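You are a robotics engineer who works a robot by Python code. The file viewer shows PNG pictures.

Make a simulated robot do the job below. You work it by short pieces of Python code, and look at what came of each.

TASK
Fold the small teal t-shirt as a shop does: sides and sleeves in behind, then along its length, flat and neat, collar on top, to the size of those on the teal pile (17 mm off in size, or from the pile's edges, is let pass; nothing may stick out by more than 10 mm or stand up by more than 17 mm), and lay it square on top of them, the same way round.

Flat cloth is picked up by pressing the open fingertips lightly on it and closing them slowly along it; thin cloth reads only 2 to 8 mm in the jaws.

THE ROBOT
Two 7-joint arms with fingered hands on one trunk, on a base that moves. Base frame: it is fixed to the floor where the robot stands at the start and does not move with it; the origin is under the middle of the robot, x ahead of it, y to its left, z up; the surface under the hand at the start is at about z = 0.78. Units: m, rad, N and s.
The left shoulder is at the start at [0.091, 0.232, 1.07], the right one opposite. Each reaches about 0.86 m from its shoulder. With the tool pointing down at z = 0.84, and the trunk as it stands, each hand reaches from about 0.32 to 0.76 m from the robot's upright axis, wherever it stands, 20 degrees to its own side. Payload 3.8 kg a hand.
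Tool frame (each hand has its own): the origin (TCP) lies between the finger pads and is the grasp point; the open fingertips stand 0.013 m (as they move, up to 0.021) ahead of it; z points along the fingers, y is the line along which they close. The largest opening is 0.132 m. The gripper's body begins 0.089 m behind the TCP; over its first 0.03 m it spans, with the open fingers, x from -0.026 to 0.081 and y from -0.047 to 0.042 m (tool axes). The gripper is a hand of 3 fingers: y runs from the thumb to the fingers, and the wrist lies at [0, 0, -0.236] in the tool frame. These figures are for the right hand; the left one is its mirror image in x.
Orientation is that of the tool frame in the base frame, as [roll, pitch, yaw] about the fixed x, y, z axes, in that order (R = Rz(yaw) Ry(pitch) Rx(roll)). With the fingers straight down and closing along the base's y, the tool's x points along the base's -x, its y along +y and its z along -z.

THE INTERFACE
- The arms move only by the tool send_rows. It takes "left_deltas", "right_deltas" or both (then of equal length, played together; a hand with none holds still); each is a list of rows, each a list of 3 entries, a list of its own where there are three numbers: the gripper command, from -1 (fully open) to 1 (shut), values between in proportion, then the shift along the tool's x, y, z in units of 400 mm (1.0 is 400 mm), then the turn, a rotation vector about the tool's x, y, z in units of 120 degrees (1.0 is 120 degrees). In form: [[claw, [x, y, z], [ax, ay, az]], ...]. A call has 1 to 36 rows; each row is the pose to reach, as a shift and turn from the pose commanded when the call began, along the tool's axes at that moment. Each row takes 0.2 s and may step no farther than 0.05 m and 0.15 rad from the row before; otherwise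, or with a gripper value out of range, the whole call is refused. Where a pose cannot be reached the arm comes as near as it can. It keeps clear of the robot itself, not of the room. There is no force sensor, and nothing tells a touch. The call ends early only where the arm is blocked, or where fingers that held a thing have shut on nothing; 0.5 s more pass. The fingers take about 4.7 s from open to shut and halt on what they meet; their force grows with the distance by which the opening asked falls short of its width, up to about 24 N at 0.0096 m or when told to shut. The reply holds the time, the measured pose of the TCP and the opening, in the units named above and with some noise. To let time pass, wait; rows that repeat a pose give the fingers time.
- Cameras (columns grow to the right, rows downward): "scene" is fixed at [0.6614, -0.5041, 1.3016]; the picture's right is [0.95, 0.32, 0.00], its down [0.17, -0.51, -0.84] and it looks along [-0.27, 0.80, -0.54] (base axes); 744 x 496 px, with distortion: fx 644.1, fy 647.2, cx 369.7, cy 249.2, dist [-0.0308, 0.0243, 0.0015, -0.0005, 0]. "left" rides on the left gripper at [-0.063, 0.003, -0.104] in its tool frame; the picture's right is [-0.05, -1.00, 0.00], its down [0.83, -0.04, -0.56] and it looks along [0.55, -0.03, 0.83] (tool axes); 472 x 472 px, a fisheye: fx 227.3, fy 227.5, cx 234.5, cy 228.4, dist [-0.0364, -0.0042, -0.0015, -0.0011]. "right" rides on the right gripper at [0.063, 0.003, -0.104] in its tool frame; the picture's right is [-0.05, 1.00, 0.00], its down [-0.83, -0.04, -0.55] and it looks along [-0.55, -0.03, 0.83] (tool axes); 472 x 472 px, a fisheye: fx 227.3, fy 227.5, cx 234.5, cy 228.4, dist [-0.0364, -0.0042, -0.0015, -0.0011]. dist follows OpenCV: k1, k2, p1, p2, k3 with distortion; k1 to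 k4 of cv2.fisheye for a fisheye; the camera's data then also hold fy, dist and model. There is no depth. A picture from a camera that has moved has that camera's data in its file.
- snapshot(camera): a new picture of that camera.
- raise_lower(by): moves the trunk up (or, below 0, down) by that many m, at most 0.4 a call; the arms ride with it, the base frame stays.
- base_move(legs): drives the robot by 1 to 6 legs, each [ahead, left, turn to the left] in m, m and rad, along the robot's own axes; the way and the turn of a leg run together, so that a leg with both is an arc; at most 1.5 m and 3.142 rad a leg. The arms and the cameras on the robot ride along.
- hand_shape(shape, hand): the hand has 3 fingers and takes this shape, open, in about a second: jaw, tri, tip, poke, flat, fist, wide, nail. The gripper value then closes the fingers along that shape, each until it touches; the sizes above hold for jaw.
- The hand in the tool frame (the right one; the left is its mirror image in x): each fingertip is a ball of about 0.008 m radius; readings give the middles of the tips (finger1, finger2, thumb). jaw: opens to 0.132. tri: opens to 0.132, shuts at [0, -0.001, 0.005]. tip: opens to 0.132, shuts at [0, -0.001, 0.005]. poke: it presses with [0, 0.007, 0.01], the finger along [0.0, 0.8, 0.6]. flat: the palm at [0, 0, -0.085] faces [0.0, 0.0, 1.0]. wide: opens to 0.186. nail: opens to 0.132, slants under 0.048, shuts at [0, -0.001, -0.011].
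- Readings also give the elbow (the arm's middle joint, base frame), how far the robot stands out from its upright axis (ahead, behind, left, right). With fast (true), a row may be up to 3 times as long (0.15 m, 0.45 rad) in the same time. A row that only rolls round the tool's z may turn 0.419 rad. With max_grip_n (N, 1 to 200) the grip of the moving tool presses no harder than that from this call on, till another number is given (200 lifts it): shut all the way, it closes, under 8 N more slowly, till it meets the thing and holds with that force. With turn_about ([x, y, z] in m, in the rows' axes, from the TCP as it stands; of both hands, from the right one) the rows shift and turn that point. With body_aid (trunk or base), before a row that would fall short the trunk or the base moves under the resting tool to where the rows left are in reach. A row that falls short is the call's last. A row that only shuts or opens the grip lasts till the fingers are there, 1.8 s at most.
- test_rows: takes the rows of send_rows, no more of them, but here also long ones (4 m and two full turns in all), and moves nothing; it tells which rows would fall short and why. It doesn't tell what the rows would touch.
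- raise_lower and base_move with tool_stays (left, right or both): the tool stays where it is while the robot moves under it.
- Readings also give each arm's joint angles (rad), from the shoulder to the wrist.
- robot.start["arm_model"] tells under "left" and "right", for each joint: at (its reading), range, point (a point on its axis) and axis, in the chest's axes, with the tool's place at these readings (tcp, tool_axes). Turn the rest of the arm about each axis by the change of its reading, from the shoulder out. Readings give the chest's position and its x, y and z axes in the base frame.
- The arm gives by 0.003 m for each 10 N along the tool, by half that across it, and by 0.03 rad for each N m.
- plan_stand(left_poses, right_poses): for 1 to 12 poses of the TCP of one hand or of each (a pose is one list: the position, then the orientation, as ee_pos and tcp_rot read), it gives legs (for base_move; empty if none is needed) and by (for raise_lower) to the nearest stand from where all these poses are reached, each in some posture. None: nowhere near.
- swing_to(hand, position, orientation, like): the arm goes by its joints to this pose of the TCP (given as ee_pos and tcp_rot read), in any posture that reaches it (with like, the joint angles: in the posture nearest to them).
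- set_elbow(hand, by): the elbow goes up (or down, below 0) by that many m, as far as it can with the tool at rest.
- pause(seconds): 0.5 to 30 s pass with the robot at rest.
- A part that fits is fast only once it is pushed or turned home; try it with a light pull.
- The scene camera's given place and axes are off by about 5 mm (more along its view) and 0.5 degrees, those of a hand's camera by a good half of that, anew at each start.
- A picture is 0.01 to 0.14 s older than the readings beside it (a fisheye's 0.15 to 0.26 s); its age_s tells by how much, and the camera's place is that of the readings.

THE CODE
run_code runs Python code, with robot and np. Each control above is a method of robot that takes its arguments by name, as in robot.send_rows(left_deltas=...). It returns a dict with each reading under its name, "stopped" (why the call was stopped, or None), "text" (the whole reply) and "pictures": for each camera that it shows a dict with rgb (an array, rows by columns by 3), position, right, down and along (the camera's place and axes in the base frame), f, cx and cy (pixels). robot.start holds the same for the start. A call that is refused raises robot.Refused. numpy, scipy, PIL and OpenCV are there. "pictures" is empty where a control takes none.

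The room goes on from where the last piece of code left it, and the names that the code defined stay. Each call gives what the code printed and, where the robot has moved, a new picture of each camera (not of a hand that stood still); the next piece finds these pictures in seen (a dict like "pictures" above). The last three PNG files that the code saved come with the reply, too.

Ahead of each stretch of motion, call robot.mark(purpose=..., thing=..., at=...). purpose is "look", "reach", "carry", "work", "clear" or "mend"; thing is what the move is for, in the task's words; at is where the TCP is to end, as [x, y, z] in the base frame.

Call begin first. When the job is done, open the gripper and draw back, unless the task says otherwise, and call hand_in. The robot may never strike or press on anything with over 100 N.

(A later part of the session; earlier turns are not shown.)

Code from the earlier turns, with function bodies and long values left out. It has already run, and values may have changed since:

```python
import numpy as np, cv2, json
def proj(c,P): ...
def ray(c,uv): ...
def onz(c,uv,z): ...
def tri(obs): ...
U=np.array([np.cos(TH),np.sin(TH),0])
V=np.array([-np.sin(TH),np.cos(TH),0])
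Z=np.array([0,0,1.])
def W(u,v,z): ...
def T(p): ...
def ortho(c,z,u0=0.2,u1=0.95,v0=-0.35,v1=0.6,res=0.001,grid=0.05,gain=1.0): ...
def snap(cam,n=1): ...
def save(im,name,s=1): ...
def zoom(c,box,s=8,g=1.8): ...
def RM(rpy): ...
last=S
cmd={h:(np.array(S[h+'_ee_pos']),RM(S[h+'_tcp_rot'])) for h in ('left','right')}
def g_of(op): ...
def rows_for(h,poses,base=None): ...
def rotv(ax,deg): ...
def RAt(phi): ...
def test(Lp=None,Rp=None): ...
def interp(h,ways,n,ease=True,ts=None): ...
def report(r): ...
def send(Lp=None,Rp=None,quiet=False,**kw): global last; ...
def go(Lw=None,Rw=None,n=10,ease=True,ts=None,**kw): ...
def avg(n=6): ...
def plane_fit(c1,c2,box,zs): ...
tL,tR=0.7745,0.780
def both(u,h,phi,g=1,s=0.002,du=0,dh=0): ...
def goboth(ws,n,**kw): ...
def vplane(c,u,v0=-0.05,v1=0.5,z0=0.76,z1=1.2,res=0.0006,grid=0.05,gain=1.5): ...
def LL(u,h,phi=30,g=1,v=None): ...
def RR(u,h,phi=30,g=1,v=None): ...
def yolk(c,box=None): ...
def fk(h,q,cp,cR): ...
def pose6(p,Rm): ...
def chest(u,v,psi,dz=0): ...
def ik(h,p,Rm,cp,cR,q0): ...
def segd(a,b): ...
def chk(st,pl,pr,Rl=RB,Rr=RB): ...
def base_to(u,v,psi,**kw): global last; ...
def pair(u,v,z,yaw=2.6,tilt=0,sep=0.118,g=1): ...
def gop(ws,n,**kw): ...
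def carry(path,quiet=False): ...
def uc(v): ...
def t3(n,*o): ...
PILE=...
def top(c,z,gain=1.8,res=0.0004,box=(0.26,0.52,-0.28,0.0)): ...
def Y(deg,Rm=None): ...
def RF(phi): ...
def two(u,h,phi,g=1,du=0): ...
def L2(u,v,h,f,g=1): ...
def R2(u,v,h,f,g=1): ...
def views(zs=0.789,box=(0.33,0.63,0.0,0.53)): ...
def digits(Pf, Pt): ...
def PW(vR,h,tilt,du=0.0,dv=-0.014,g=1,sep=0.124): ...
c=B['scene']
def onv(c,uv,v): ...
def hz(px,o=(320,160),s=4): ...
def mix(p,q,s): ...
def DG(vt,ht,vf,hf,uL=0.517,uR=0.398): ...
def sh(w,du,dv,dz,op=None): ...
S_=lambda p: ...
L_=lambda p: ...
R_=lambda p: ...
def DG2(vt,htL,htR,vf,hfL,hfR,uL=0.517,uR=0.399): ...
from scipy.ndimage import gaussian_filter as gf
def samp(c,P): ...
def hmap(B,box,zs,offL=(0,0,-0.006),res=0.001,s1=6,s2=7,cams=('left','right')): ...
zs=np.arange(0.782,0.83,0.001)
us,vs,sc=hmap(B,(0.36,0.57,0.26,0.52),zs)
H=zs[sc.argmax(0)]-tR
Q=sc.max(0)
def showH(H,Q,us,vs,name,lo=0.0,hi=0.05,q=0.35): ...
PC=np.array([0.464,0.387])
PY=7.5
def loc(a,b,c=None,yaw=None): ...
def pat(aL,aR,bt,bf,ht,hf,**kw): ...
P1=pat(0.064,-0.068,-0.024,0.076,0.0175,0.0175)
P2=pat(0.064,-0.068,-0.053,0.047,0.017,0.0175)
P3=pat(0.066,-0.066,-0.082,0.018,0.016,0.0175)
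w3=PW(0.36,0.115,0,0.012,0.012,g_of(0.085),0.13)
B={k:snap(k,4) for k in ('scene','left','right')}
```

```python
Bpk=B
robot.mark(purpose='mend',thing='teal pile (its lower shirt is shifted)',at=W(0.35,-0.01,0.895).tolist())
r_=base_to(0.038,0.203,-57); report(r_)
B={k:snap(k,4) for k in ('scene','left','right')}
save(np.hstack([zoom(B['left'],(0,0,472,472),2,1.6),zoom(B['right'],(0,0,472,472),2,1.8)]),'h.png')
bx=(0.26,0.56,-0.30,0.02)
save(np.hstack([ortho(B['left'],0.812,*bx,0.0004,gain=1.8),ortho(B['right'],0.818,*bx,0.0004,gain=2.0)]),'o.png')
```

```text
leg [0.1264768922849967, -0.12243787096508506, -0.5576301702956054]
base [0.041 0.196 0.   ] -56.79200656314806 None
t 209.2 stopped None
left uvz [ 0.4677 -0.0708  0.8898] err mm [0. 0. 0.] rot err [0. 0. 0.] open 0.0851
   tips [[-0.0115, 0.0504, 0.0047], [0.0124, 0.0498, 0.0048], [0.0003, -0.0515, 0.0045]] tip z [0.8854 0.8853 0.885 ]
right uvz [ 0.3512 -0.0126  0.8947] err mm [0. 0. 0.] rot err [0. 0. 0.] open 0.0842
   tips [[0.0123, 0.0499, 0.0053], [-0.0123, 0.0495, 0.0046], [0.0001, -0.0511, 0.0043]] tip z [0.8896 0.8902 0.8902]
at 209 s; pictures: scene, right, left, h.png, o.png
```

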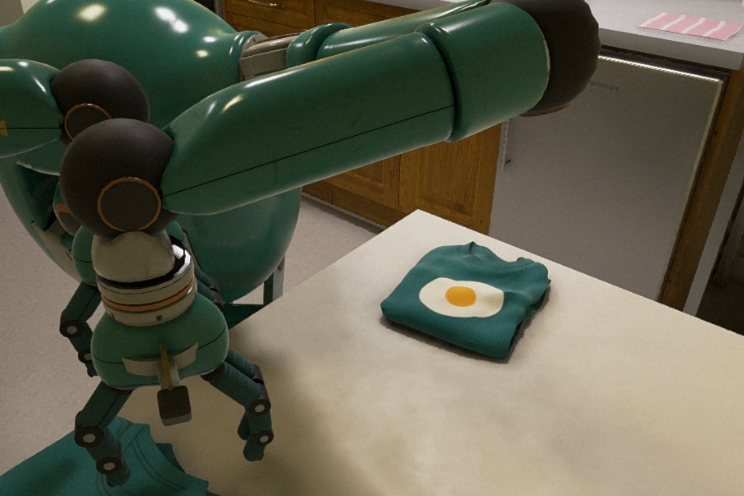

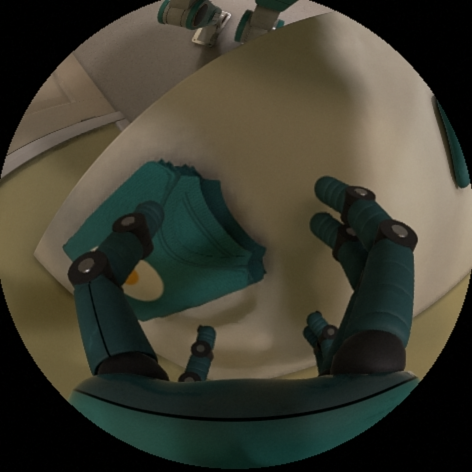

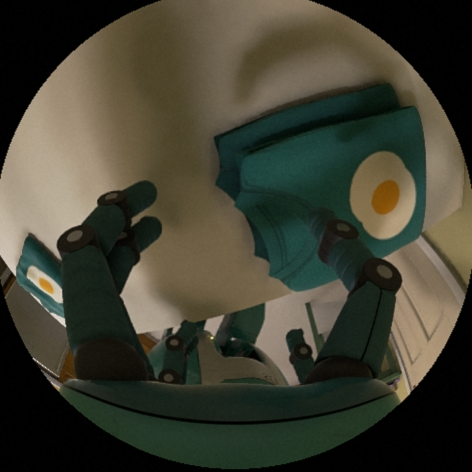

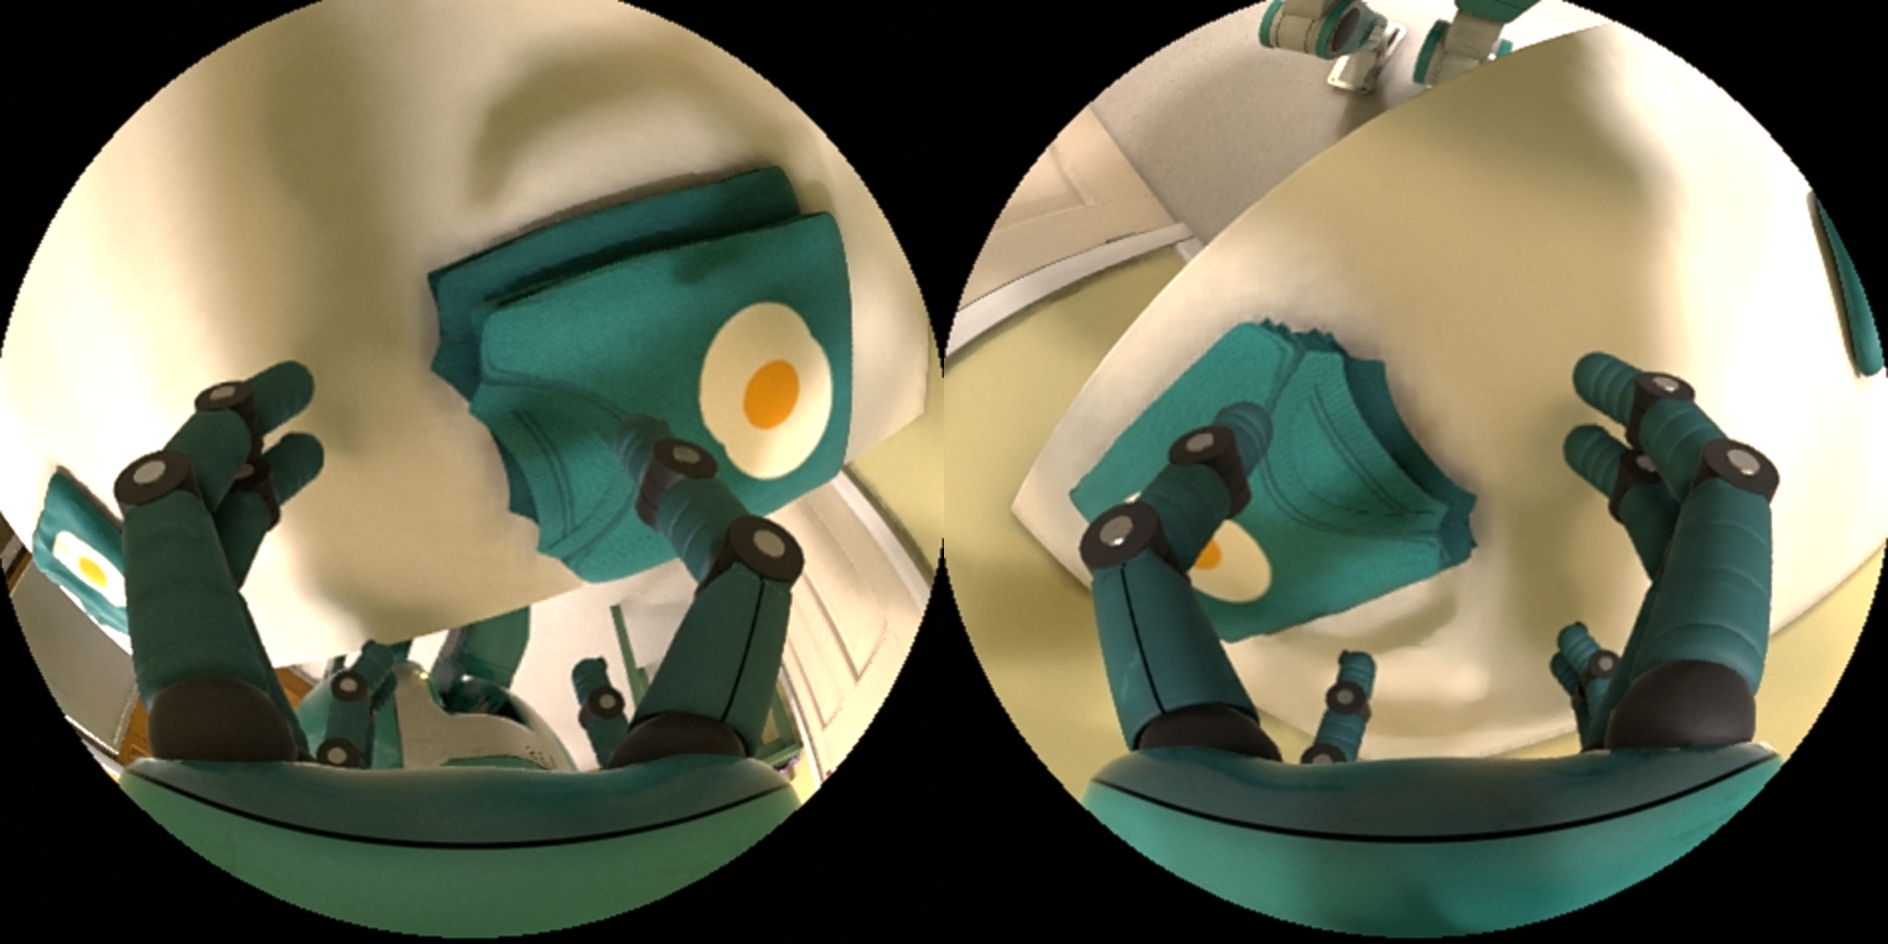

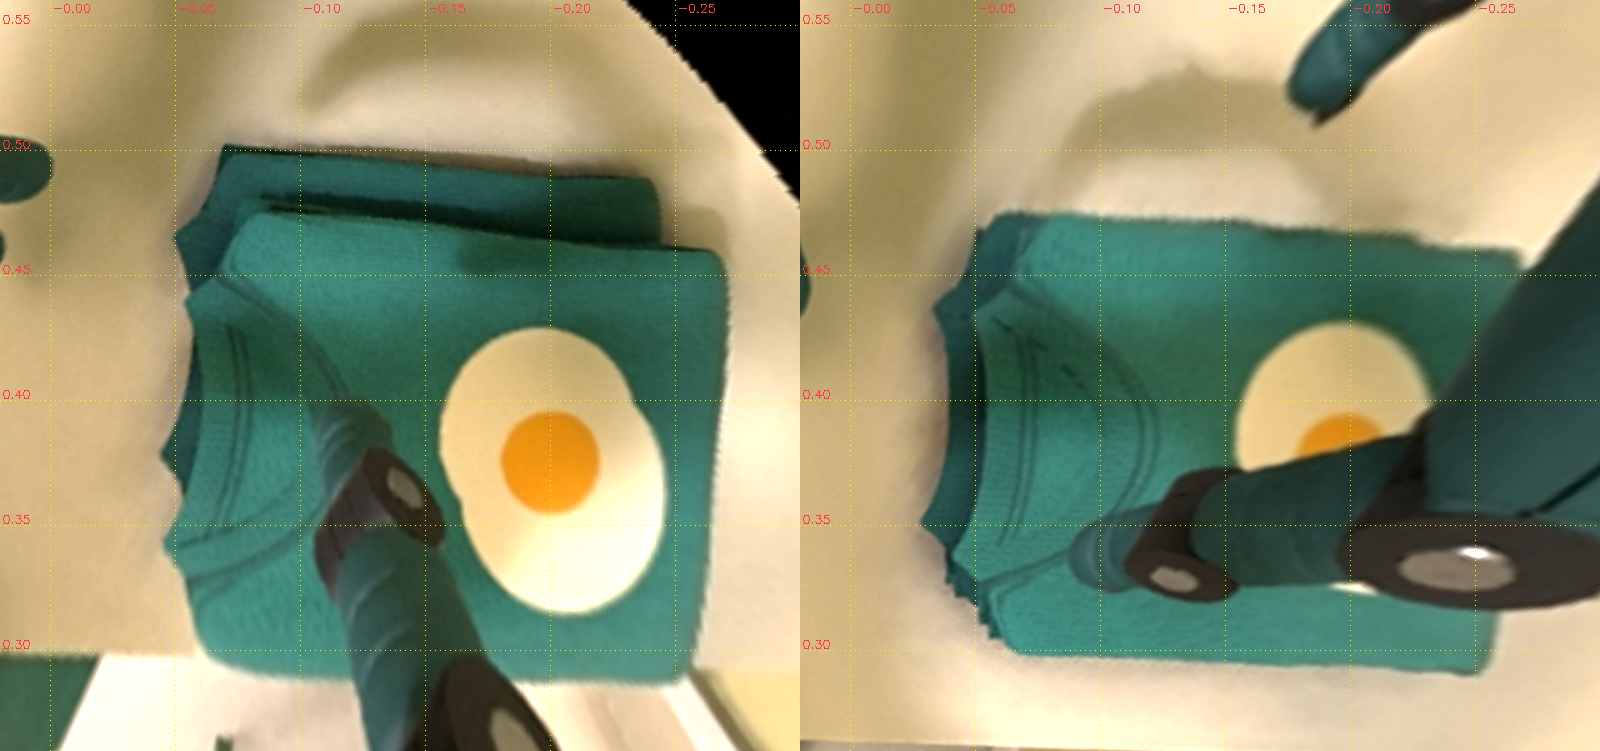

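```python
save(zoom(B['scene'],(60,390,260,496),6,2.2),'z.png')
save(np.hstack([zoom(B['left'],(200,70,440,300),4,1.9),zoom(B['right'],(50,130,290,360),4,2.2)]),'h.png')
for px in ((148,424),(208,481)):
    print([np.round(T(onz(B['scene'],px,z)).reshape(-1),4) for z in (0.81,0.818)])
print(PILE)
t3('yolk',(B['left'],yolk(B['left'],(350,160,420,230))),(B['right'],(132,279)))
print(last['text'][:1500])
```

```text
[array([ 0.3443, -0.0351,  0.81  ]), array([ 0.3516, -0.0385,  0.818 ])]
[array([ 0.444 , -0.0404,  0.81  ]), array([ 0.4498, -0.0437,  0.818 ])]
[[ 0.296 -0.058]
 [ 0.313 -0.241]
 [ 0.483 -0.233]
 [ 0.472 -0.046]
 [ 0.43  -0.027]
 [ 0.329 -0.033]
 [ 0.296 -0.058]]
yolk [ 0.3854 -0.1928  0.8218] [[-1.0, -0.4], [-0.7, 0.4]]
time: 209.2
left_ee_pos: [0.4133, -0.2301, 0.8898]
left_tcp_rot: [3.136, 0.0, 2.227]
left_opening: 0.0851
left_shape: jaw
left_fingertips: [[-0.0115, 0.0504, 0.0047], [0.0124, 0.0498, 0.0048], [0.0003, -0.0515, 0.0045]]
left_joint angles: [2.299, 1.388, -1.663, 2.053, -1.288, 1.398, -0.037]
left_elbow: [0.6221, -0.0201, 1.1699]
right_ee_pos: [0.3245, -0.1348, 0.8947]
right_tcp_rot: [3.138, -0.003, 2.225]
right_opening: 0.0842
right_shape: jaw
right_fingertips: [[0.0123, 0.0499, 0.0053], [-0.0123, 0.0495, 0.0046], [0.0001, -0.0511, 0.0043]]
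right_joint angles: [2.325, 0.34, -1.347, 1.676, 1.806, -1.51, -0.169]
right_elbow: [0.049, -0.2481, 1.1423]
trunk travel left (down, up): [-0.356, 0.125]
robot x, y, heading: [0.107, 0.1695, -1.349]
stands out: [0.54, 0.28, 0.53, 0.31]
chest position: [0.1174, 0.126, 1.0551]
chest axes: [[0.1943, -0.8563, -0.4786], [0.9754, 0.2204, 0.0016], [0.1041, -0.4671, 0.878]]
at 209 s; pictures: z.png, h.png
```

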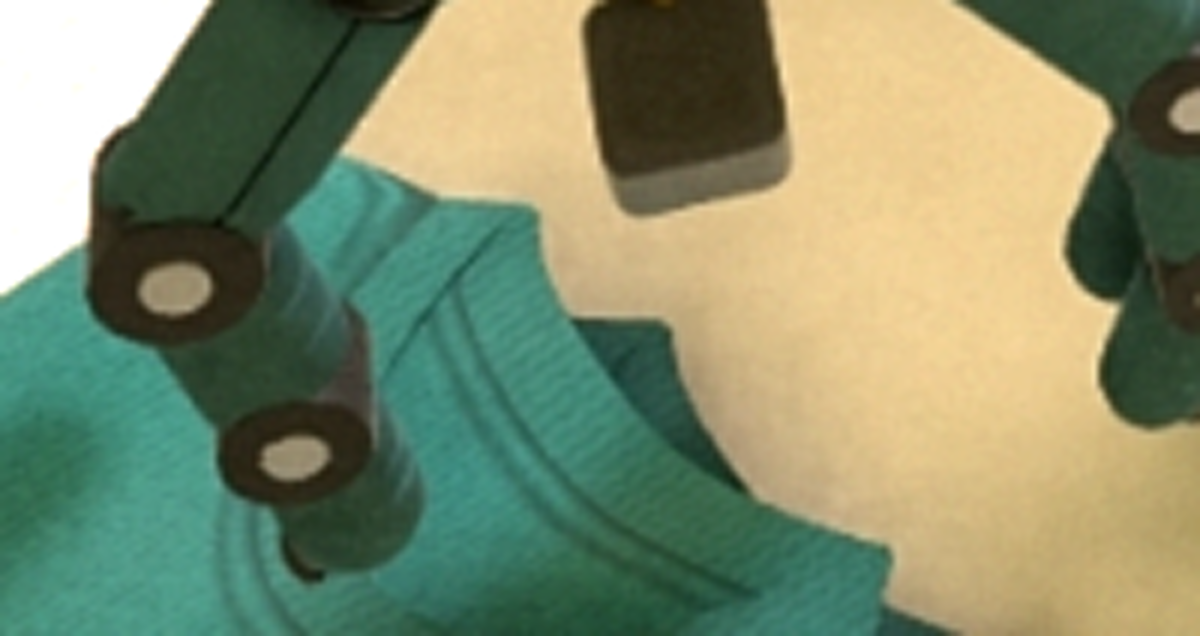

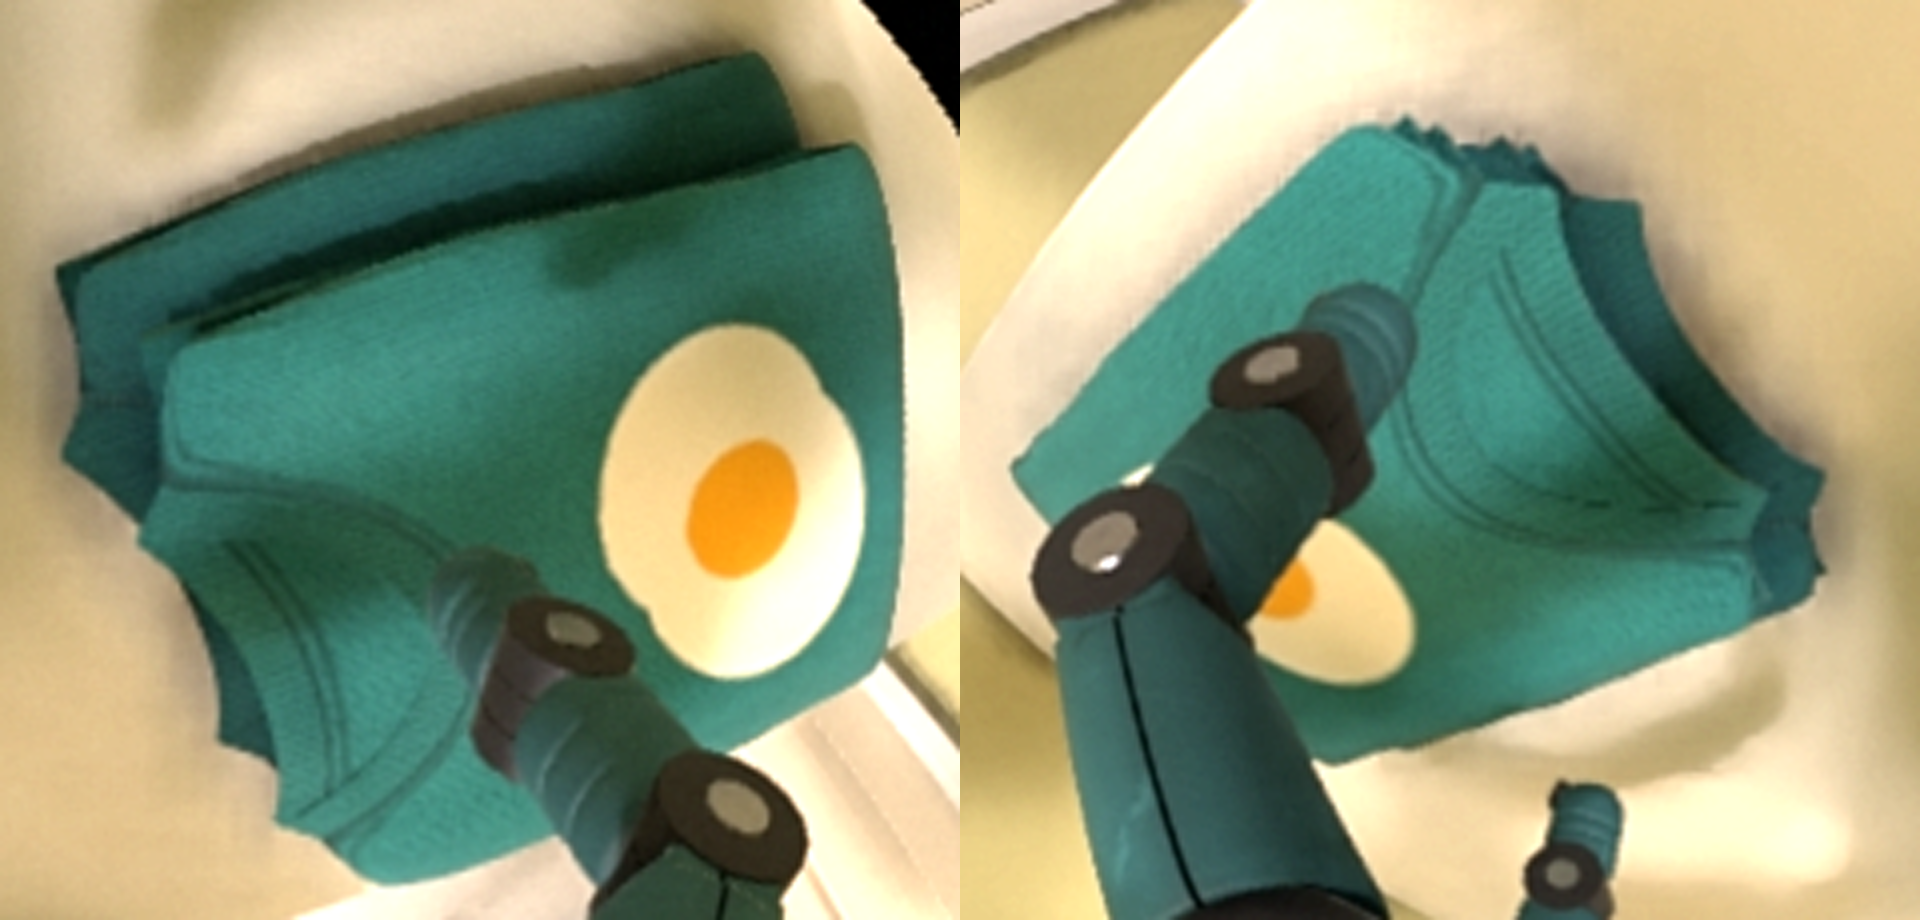

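```python
def shifted(c,d):
    c=dict(c); c['position']=np.array(c['position'])+d; return c
BL=shifted(B['left'],0.006*Z)
L_=lambda p:(BL,hz(p,(200,70),4)); R_=lambda p:(B['right'],hz((p[0]-960,p[1]),(50,130),4))
for n,a,b in [('top near neck',(277,820),(1555,190)),('top far neck',(138,538),(1768,490)),('low near neck',(219,742),(1640,202)),('low far neck',(62,458),(1826,473)),('low far hem',(56,270),(1826,572)),('top near fold',(884,668),(1011,467)),('top far fold',(865,150),(1330,762)),('seam far',(165,470),(1745,543))]:
    t3(n,L_(a),R_(b))
for n,p,z in [('low far fold',(762,55),0.79),('low far edge mid',(400,138),0.785),('top far edge mid',(500,210),0.805),('top far hem',(140,336),0.803)]:
    print(n,np.round(T(onz(BL,L_(p)[1],z)).reshape(-1),4))
```

```text
top near neck [ 0.3389 -0.0434  0.8136] [[-1.2, -0.2], [-1.5, 0.3]]
top far neck [ 0.4379 -0.0515  0.8118] [[-1.6, 0.0], [-1.3, 0.1]]
low near neck [ 0.3581 -0.0353  0.7934] [[-1.0, -0.1], [-1.1, 0.2]]
low far neck [ 0.4572 -0.0413  0.792 ] [[-0.9, 0.0], [-0.7, 0.0]]
low far hem [ 0.4981 -0.0637  0.7868] [[-0.6, 0.0], [-0.4, 0.0]]
top near fold [ 0.2905 -0.2515  0.8202] [[-1.6, -1.0], [-1.5, 1.1]]
top far fold [ 0.458  -0.2659  0.8189] [[-1.3, -0.5], [-0.7, 0.5]]
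seam far [ 0.4501 -0.066   0.8129] [[-0.8, -0.0], [-0.6, 0.1]]
low far fold [ 0.4816 -0.2628  0.79  ]
low far edge mid [ 0.4902 -0.1515  0.785 ]
top far edge mid [ 0.4696 -0.1616  0.805 ]
top far hem [ 0.4774 -0.0754  0.803 ]
at 209 s; pictures: none, as the robot has not moved
```

```python
S0=robot.start['pictures']['scene']
save(np.vstack([zoom(S0,(0,390,260,496),5,2.2),zoom(Bpk['scene'],(0,390,260,496),5,2.2)]),'z.png')
bx=(0.26,0.50,-0.16,0.02)
save(np.hstack([ortho(S0,0.812,*bx,0.0004,gain=2.2),ortho(Bpk['scene'],0.812,*bx,0.0004,gain=2.2)]),'o.png')
```

```text
at 209 s; pictures: z.png, o.png
```

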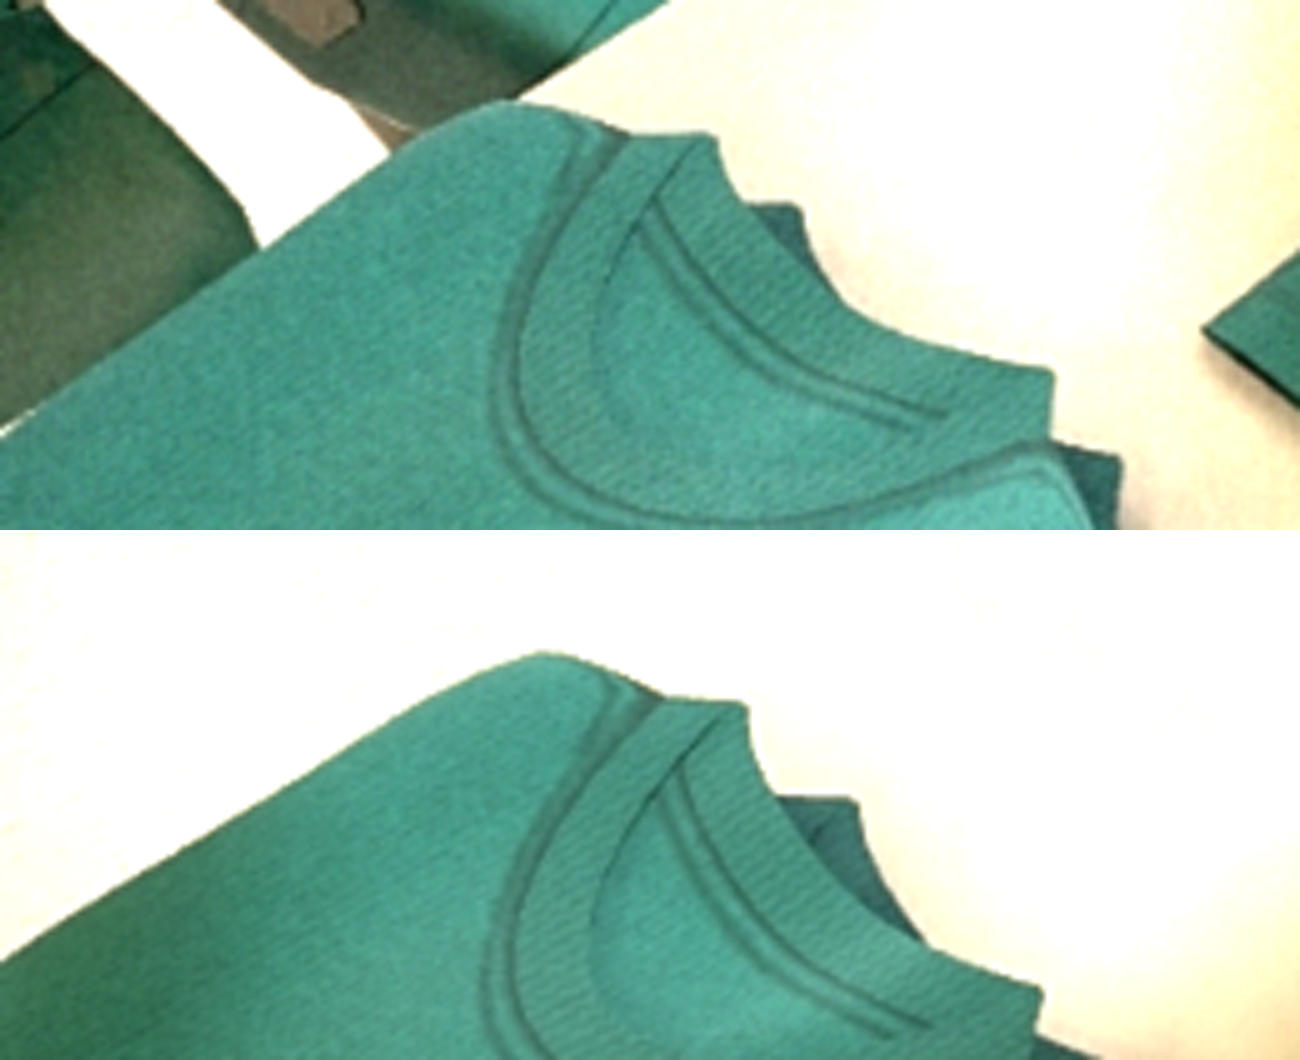

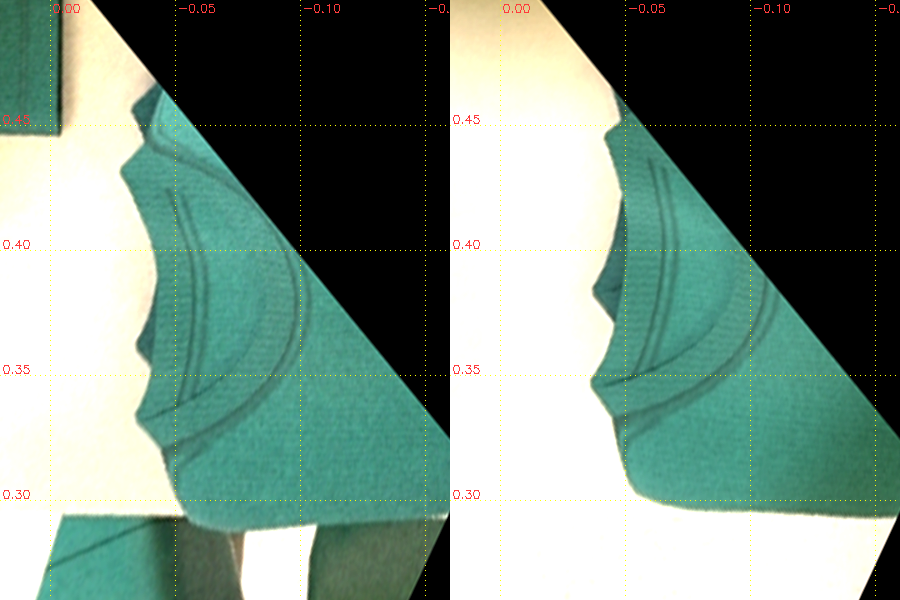

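```python
def SQ(dF,dN,h):
    return (digits((0.4775+0.012+dF,-0.086,tL+h),(0.4835+dF,-0.230,tL+h)),digits((0.2825-0.012-dN,-0.094,tR+h),(0.2885-dN,-0.238,tR+h)))
q0=SQ(0.040,0.018,0.075); q1=SQ(0.036,0.015,0.013); q2=SQ(0.003,0.001,0.013)
for q in (q1,q2): chk((0.041,0.196,-56.8),q[0][0],q[1][0],q[0][1],q[1][1])
Lp=interp('left',[q0[0],q1[0]],14,True,[0.68,1]); Rp=interp('right',[q0[1],q1[1]],14,True,[0.68,1])
print(q1[0][2]); rr=test(Lp,Rp)
print(np.round([T(x[0]) for x in Lp],3)); print(np.round([T(x[0]) for x in Rp],3))
```

```text
(0.041, 0.196, -56.8) err 0.0 0.0 gap 0.258 relbow [ 0.02 -0.3   1.14] ql [ 2.1  1.1 -1.8  1.6 -1.4  1.2  0.3] qr [ 2.2  0.8 -1.7  1.9  1.7 -1.2 -1.1]
(0.041, 0.196, -56.8) err 0.0 0.0 gap 0.211 relbow [ 0.03 -0.3   1.14] ql [ 2.1  1.1 -1.8  1.7 -1.4  1.2  0.4] qr [ 2.2  0.7 -1.7  1.9  1.7 -1.2 -1.1]
-0.9489153782405857
every row is in reach
left fingertips at the last pose, as now bent (base frame): [[0.466, -0.289, 0.787], [0.443, -0.279, 0.787], [0.415, -0.378, 0.788]]
right fingertips at the last pose, as now bent (base frame): [[0.19, -0.196, 0.793], [0.214, -0.201, 0.793], [0.179, -0.297, 0.794]]
[[ 0.474 -0.08   0.89 ]
 [ 0.482 -0.091  0.889]
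 [ 0.491 -0.104  0.887]
 [ 0.5   -0.118  0.884]
 [ 0.509 -0.131  0.88 ]
 [ 0.516 -0.142  0.875]
 [ 0.522 -0.15   0.869]
 [ 0.525 -0.156  0.862]
 [ 0.526 -0.158  0.854]
 [ 0.526 -0.158  0.844]
 [ 0.526 -0.158  0.83 ]
 [ 0.525 -0.158  0.816]
 [ 0.524 -0.158  0.802]
 [ 0.522 -0.158  0.792]]
[[ 0.342 -0.029  0.895]
 [ 0.329 -0.049  0.894]
 [ 0.316 -0.071  0.892]
 [ 0.302 -0.095  0.889]
 [ 0.289 -0.117  0.885]
 [ 0.278 -0.137  0.88 ]
 [ 0.269 -0.152  0.874]
 [ 0.263 -0.162  0.867]
 [ 0.262 -0.166  0.86 ]
 [ 0.262 -0.166  0.85 ]
 [ 0.262 -0.167  0.836]
 [ 0.263 -0.167  0.821]
 [ 0.264 -0.166  0.808]
 [ 0.265 -0.166  0.797]]
at 209 s; pictures: scene
```

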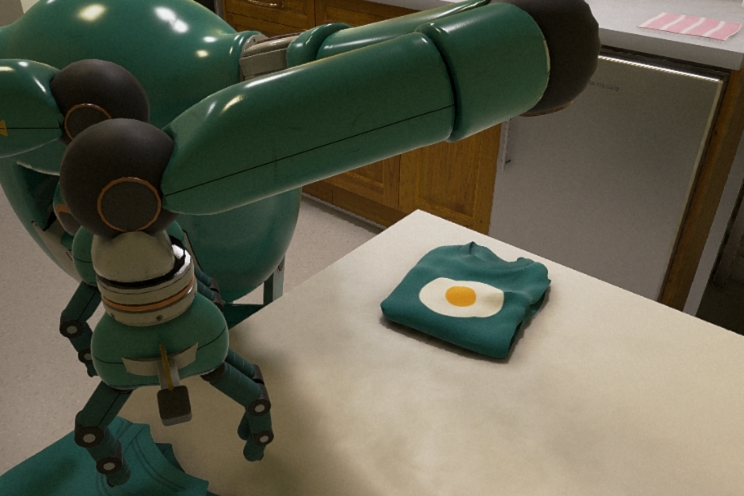

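```python
robot.mark(purpose='mend',thing='teal pile: square its two shirts',at=q1[1][0].tolist())
r=send(Lp,Rp)
B={k:snap(k,2) for k in ('scene','left','right')}
save(np.hstack([zoom(B['left'],(20,110,450,400),2,1.9),zoom(B['right'],(20,110,450,400),2,2.2)]),'h.png')
print(r['right_elbow'],T(r['right_elbow']))
```

```text
t 212.4 stopped None
left uvz [ 0.5235 -0.1566  0.7916] err mm [ 1.   1.4 -0.4] rot err [ 0.004  0.003 -0.   ] open 0.1296
   tips [[-0.0117, 0.0729, 0.0058], [0.0126, 0.0716, 0.0066], [-0.0004, -0.074, 0.0038]] tip z [0.7865 0.7858 0.787 ]
right uvz [ 0.2651 -0.1643  0.7978] err mm [0.6 1.8 0.3] rot err [-0.003 -0.003 -0.002] open 0.1306
   tips [[0.0119, 0.0724, 0.0054], [-0.0119, 0.0725, 0.0045], [0.0002, -0.0742, 0.0055]] tip z [0.7926 0.7936 0.792 ]
[-0.1029, -0.293, 1.0721] [ 0.00622719 -0.31048129  1.0721    ]
at 212 s; pictures: scene, right, left, h.png
```

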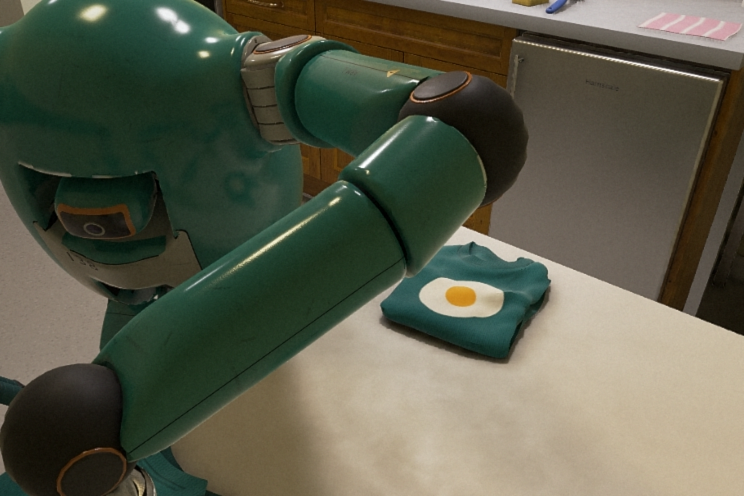

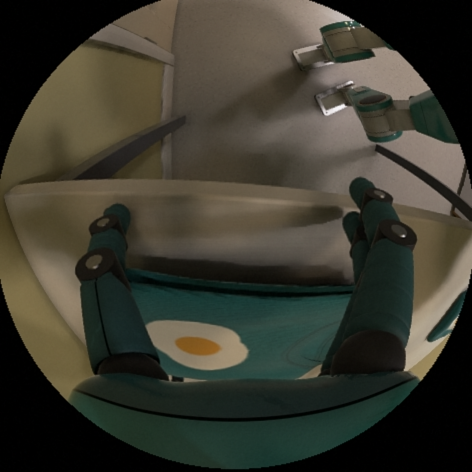

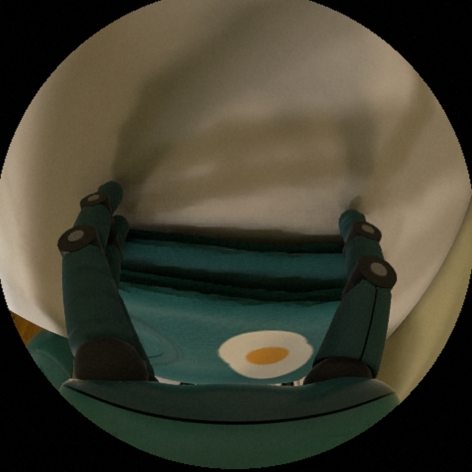

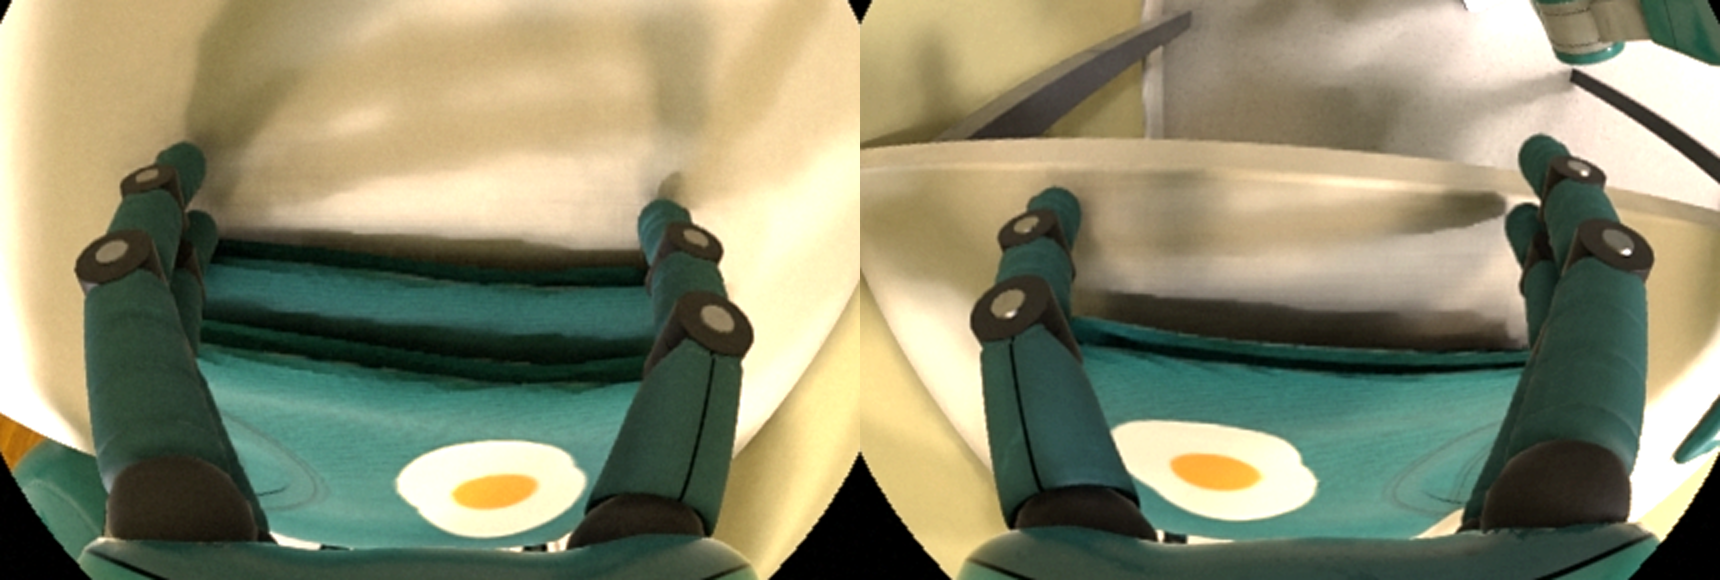

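```python
r=robot.snapshot(camera='right'); report(r); c=r['pictures']['right']
for px in ((168,100),(168,170),(174,30),(176,5)):
    print(px,np.round(T(onz(c,px,0.0)).reshape(-1),3))
save(zoom(c,(0,0,472,236),3,1.8),'z.png')
```

```text
Traceback (most recent call last):
  File "code101", line 1, in <module>
    r=robot.snapshot(camera='right'); report(r); c=r['pictures']['right']
                                      ~~~~~~^^^
  File "code6", line 13, in report
    print('t',r['time'],'stopped',r['stopped'])
              ~^^^^^^^^
KeyError: 'time'
at 212 s; pictures: none, as the robot has not moved
```

```python
c=snap('right',4); p,Rm=cmd['right']
print('cam err mm',np.round(T(np.array(c['position'])-(p+Rm@np.array([0.063,0.003,-0.104])))*1000,1))
for px in ((168,100),(168,170),(174,30),(176,5)):
    print(px,np.round(T(onz(c,px,0.0)).reshape(-1),3))
save(zoom(c,(0,0,472,236),3,1.8),'z.png')
```

```text
cam err mm [0.8 2.8 1.3]
(168, 100) [ 0.222 -0.425  0.   ]
(168, 170) [ 0.526 -0.428  0.   ]
(174, 30) [-0.095 -0.42   0.   ]
(176, 5) [-0.232 -0.427 -0.   ]
at 212 s; pictures: z.png
```

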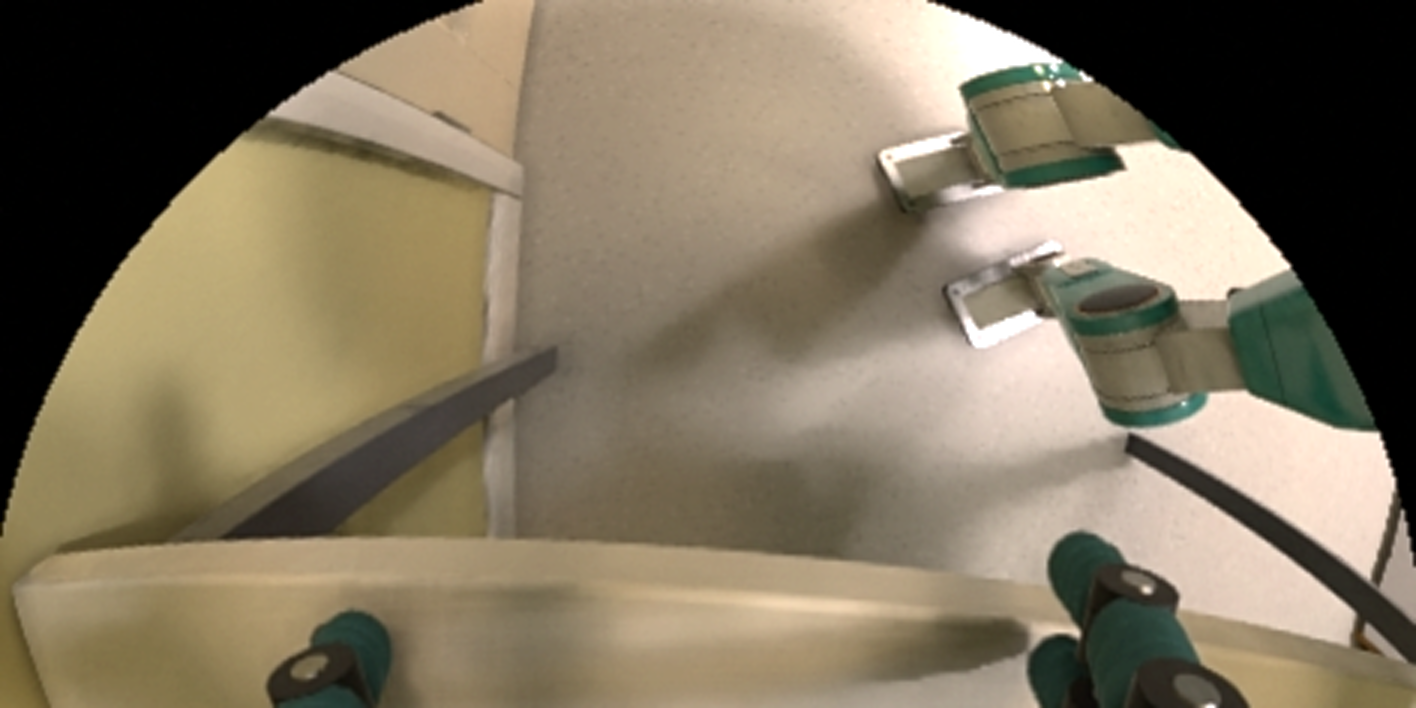

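```python
r=gop([q2],10)
B={k:snap(k,2) for k in ('scene','left','right')}
save(np.hstack([zoom(B['left'],(20,110,450,400),2,1.9),zoom(B['right'],(20,110,450,400),2,2.2)]),'h.png')
bx=(0.25,0.53,-0.30,0.0)
save(np.hstack([ortho(B['left'],0.804,*bx,0.0004,gain=1.8),ortho(B['right'],0.81,*bx,0.0004,gain=2.0)]),'o.png')
```

```text
t 214.8 stopped None
left uvz [ 0.4901 -0.1568  0.7916] err mm [ 0.6  1.3 -0.4] rot err [ 0.004  0.003 -0.   ] open 0.129
   tips [[-0.0117, 0.0729, 0.0058], [0.0116, 0.0715, 0.0052], [-0.0005, -0.073, 0.0038]] tip z [0.7865 0.7872 0.787 ]
right uvz [ 0.2787 -0.1651  0.7977] err mm [0.1 1.  0.2] rot err [-0.003 -0.003 -0.002] open 0.1306
   tips [[0.0119, 0.0724, 0.0054], [-0.0119, 0.0725, 0.0045], [0.0002, -0.0742, 0.0055]] tip z [0.7925 0.7935 0.7919]
at 215 s; pictures: scene, right, left, h.png, o.png
```

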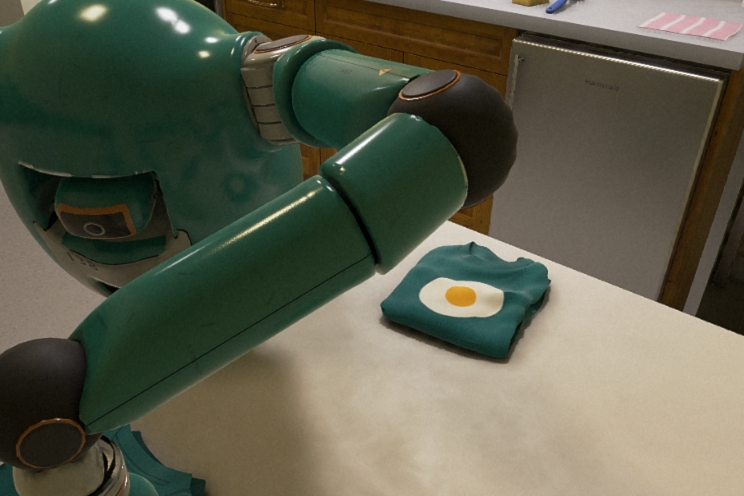

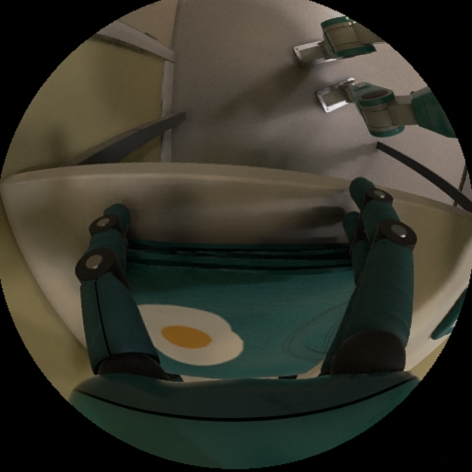

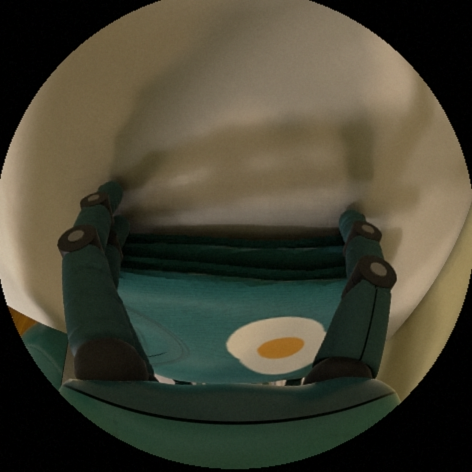

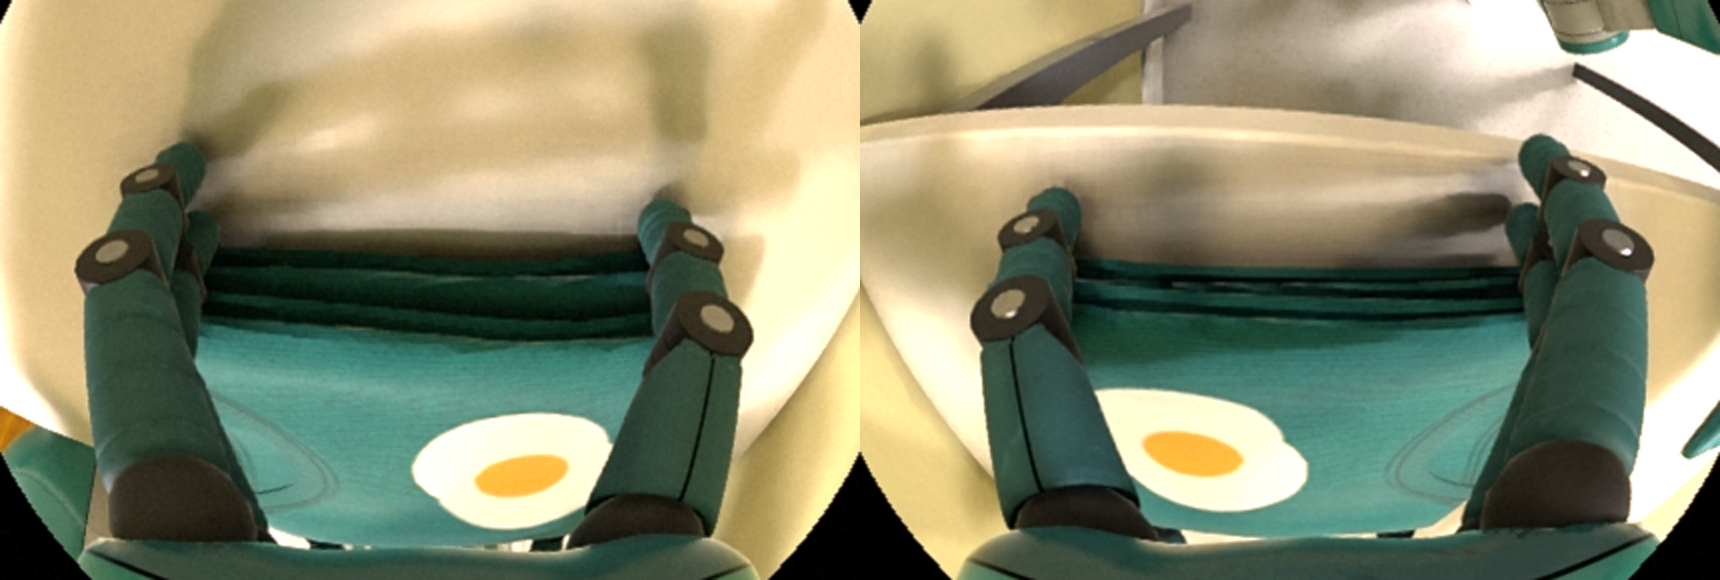

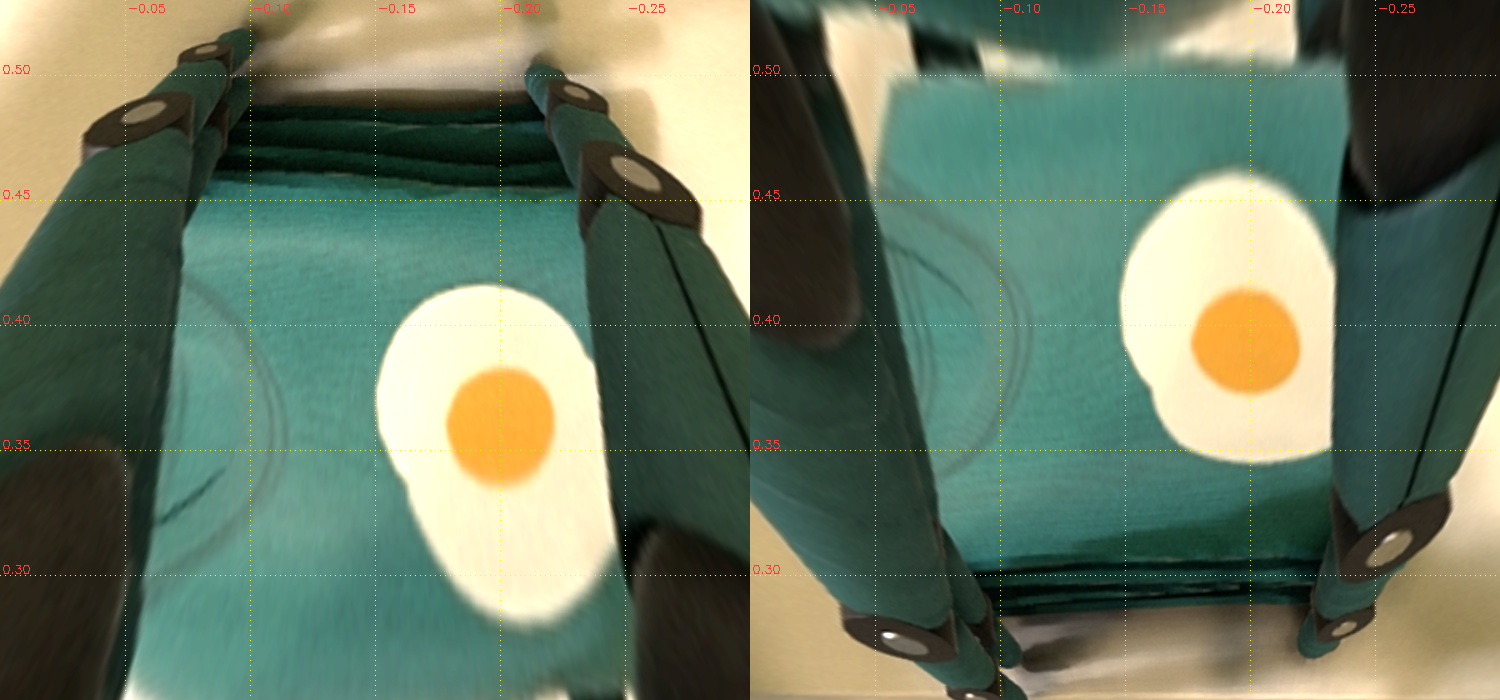

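```python
q3=SQ(0.0,-0.002,0.013)
r=gop([q3],3)
B={k:snap(k,2) for k in ('left','right')}
save(np.hstack([zoom(B['left'],(80,170,400,330),3,2.4),zoom(B['right'],(80,170,400,330),3,2.6)]),'h.png')
```

```text
t 215.9 stopped None
left uvz [ 0.488  -0.157   0.7917] err mm [ 1.5  1.  -0.3] rot err [ 0.002  0.004 -0.004] open 0.129
   tips [[-0.0117, 0.0729, 0.0058], [0.0116, 0.0715, 0.0052], [-0.0005, -0.073, 0.0038]] tip z [0.7865 0.7872 0.7873]
right uvz [ 0.2812 -0.1651  0.7978] err mm [-0.3  1.   0.3] rot err [-0.001 -0.003  0.002] open 0.1283
   tips [[0.0119, 0.0724, 0.0054], [-0.0119, 0.0725, 0.0045], [0.0001, -0.0731, 0.0043]] tip z [0.7928 0.7937 0.7931]
at 216 s; pictures: scene, h.png
```

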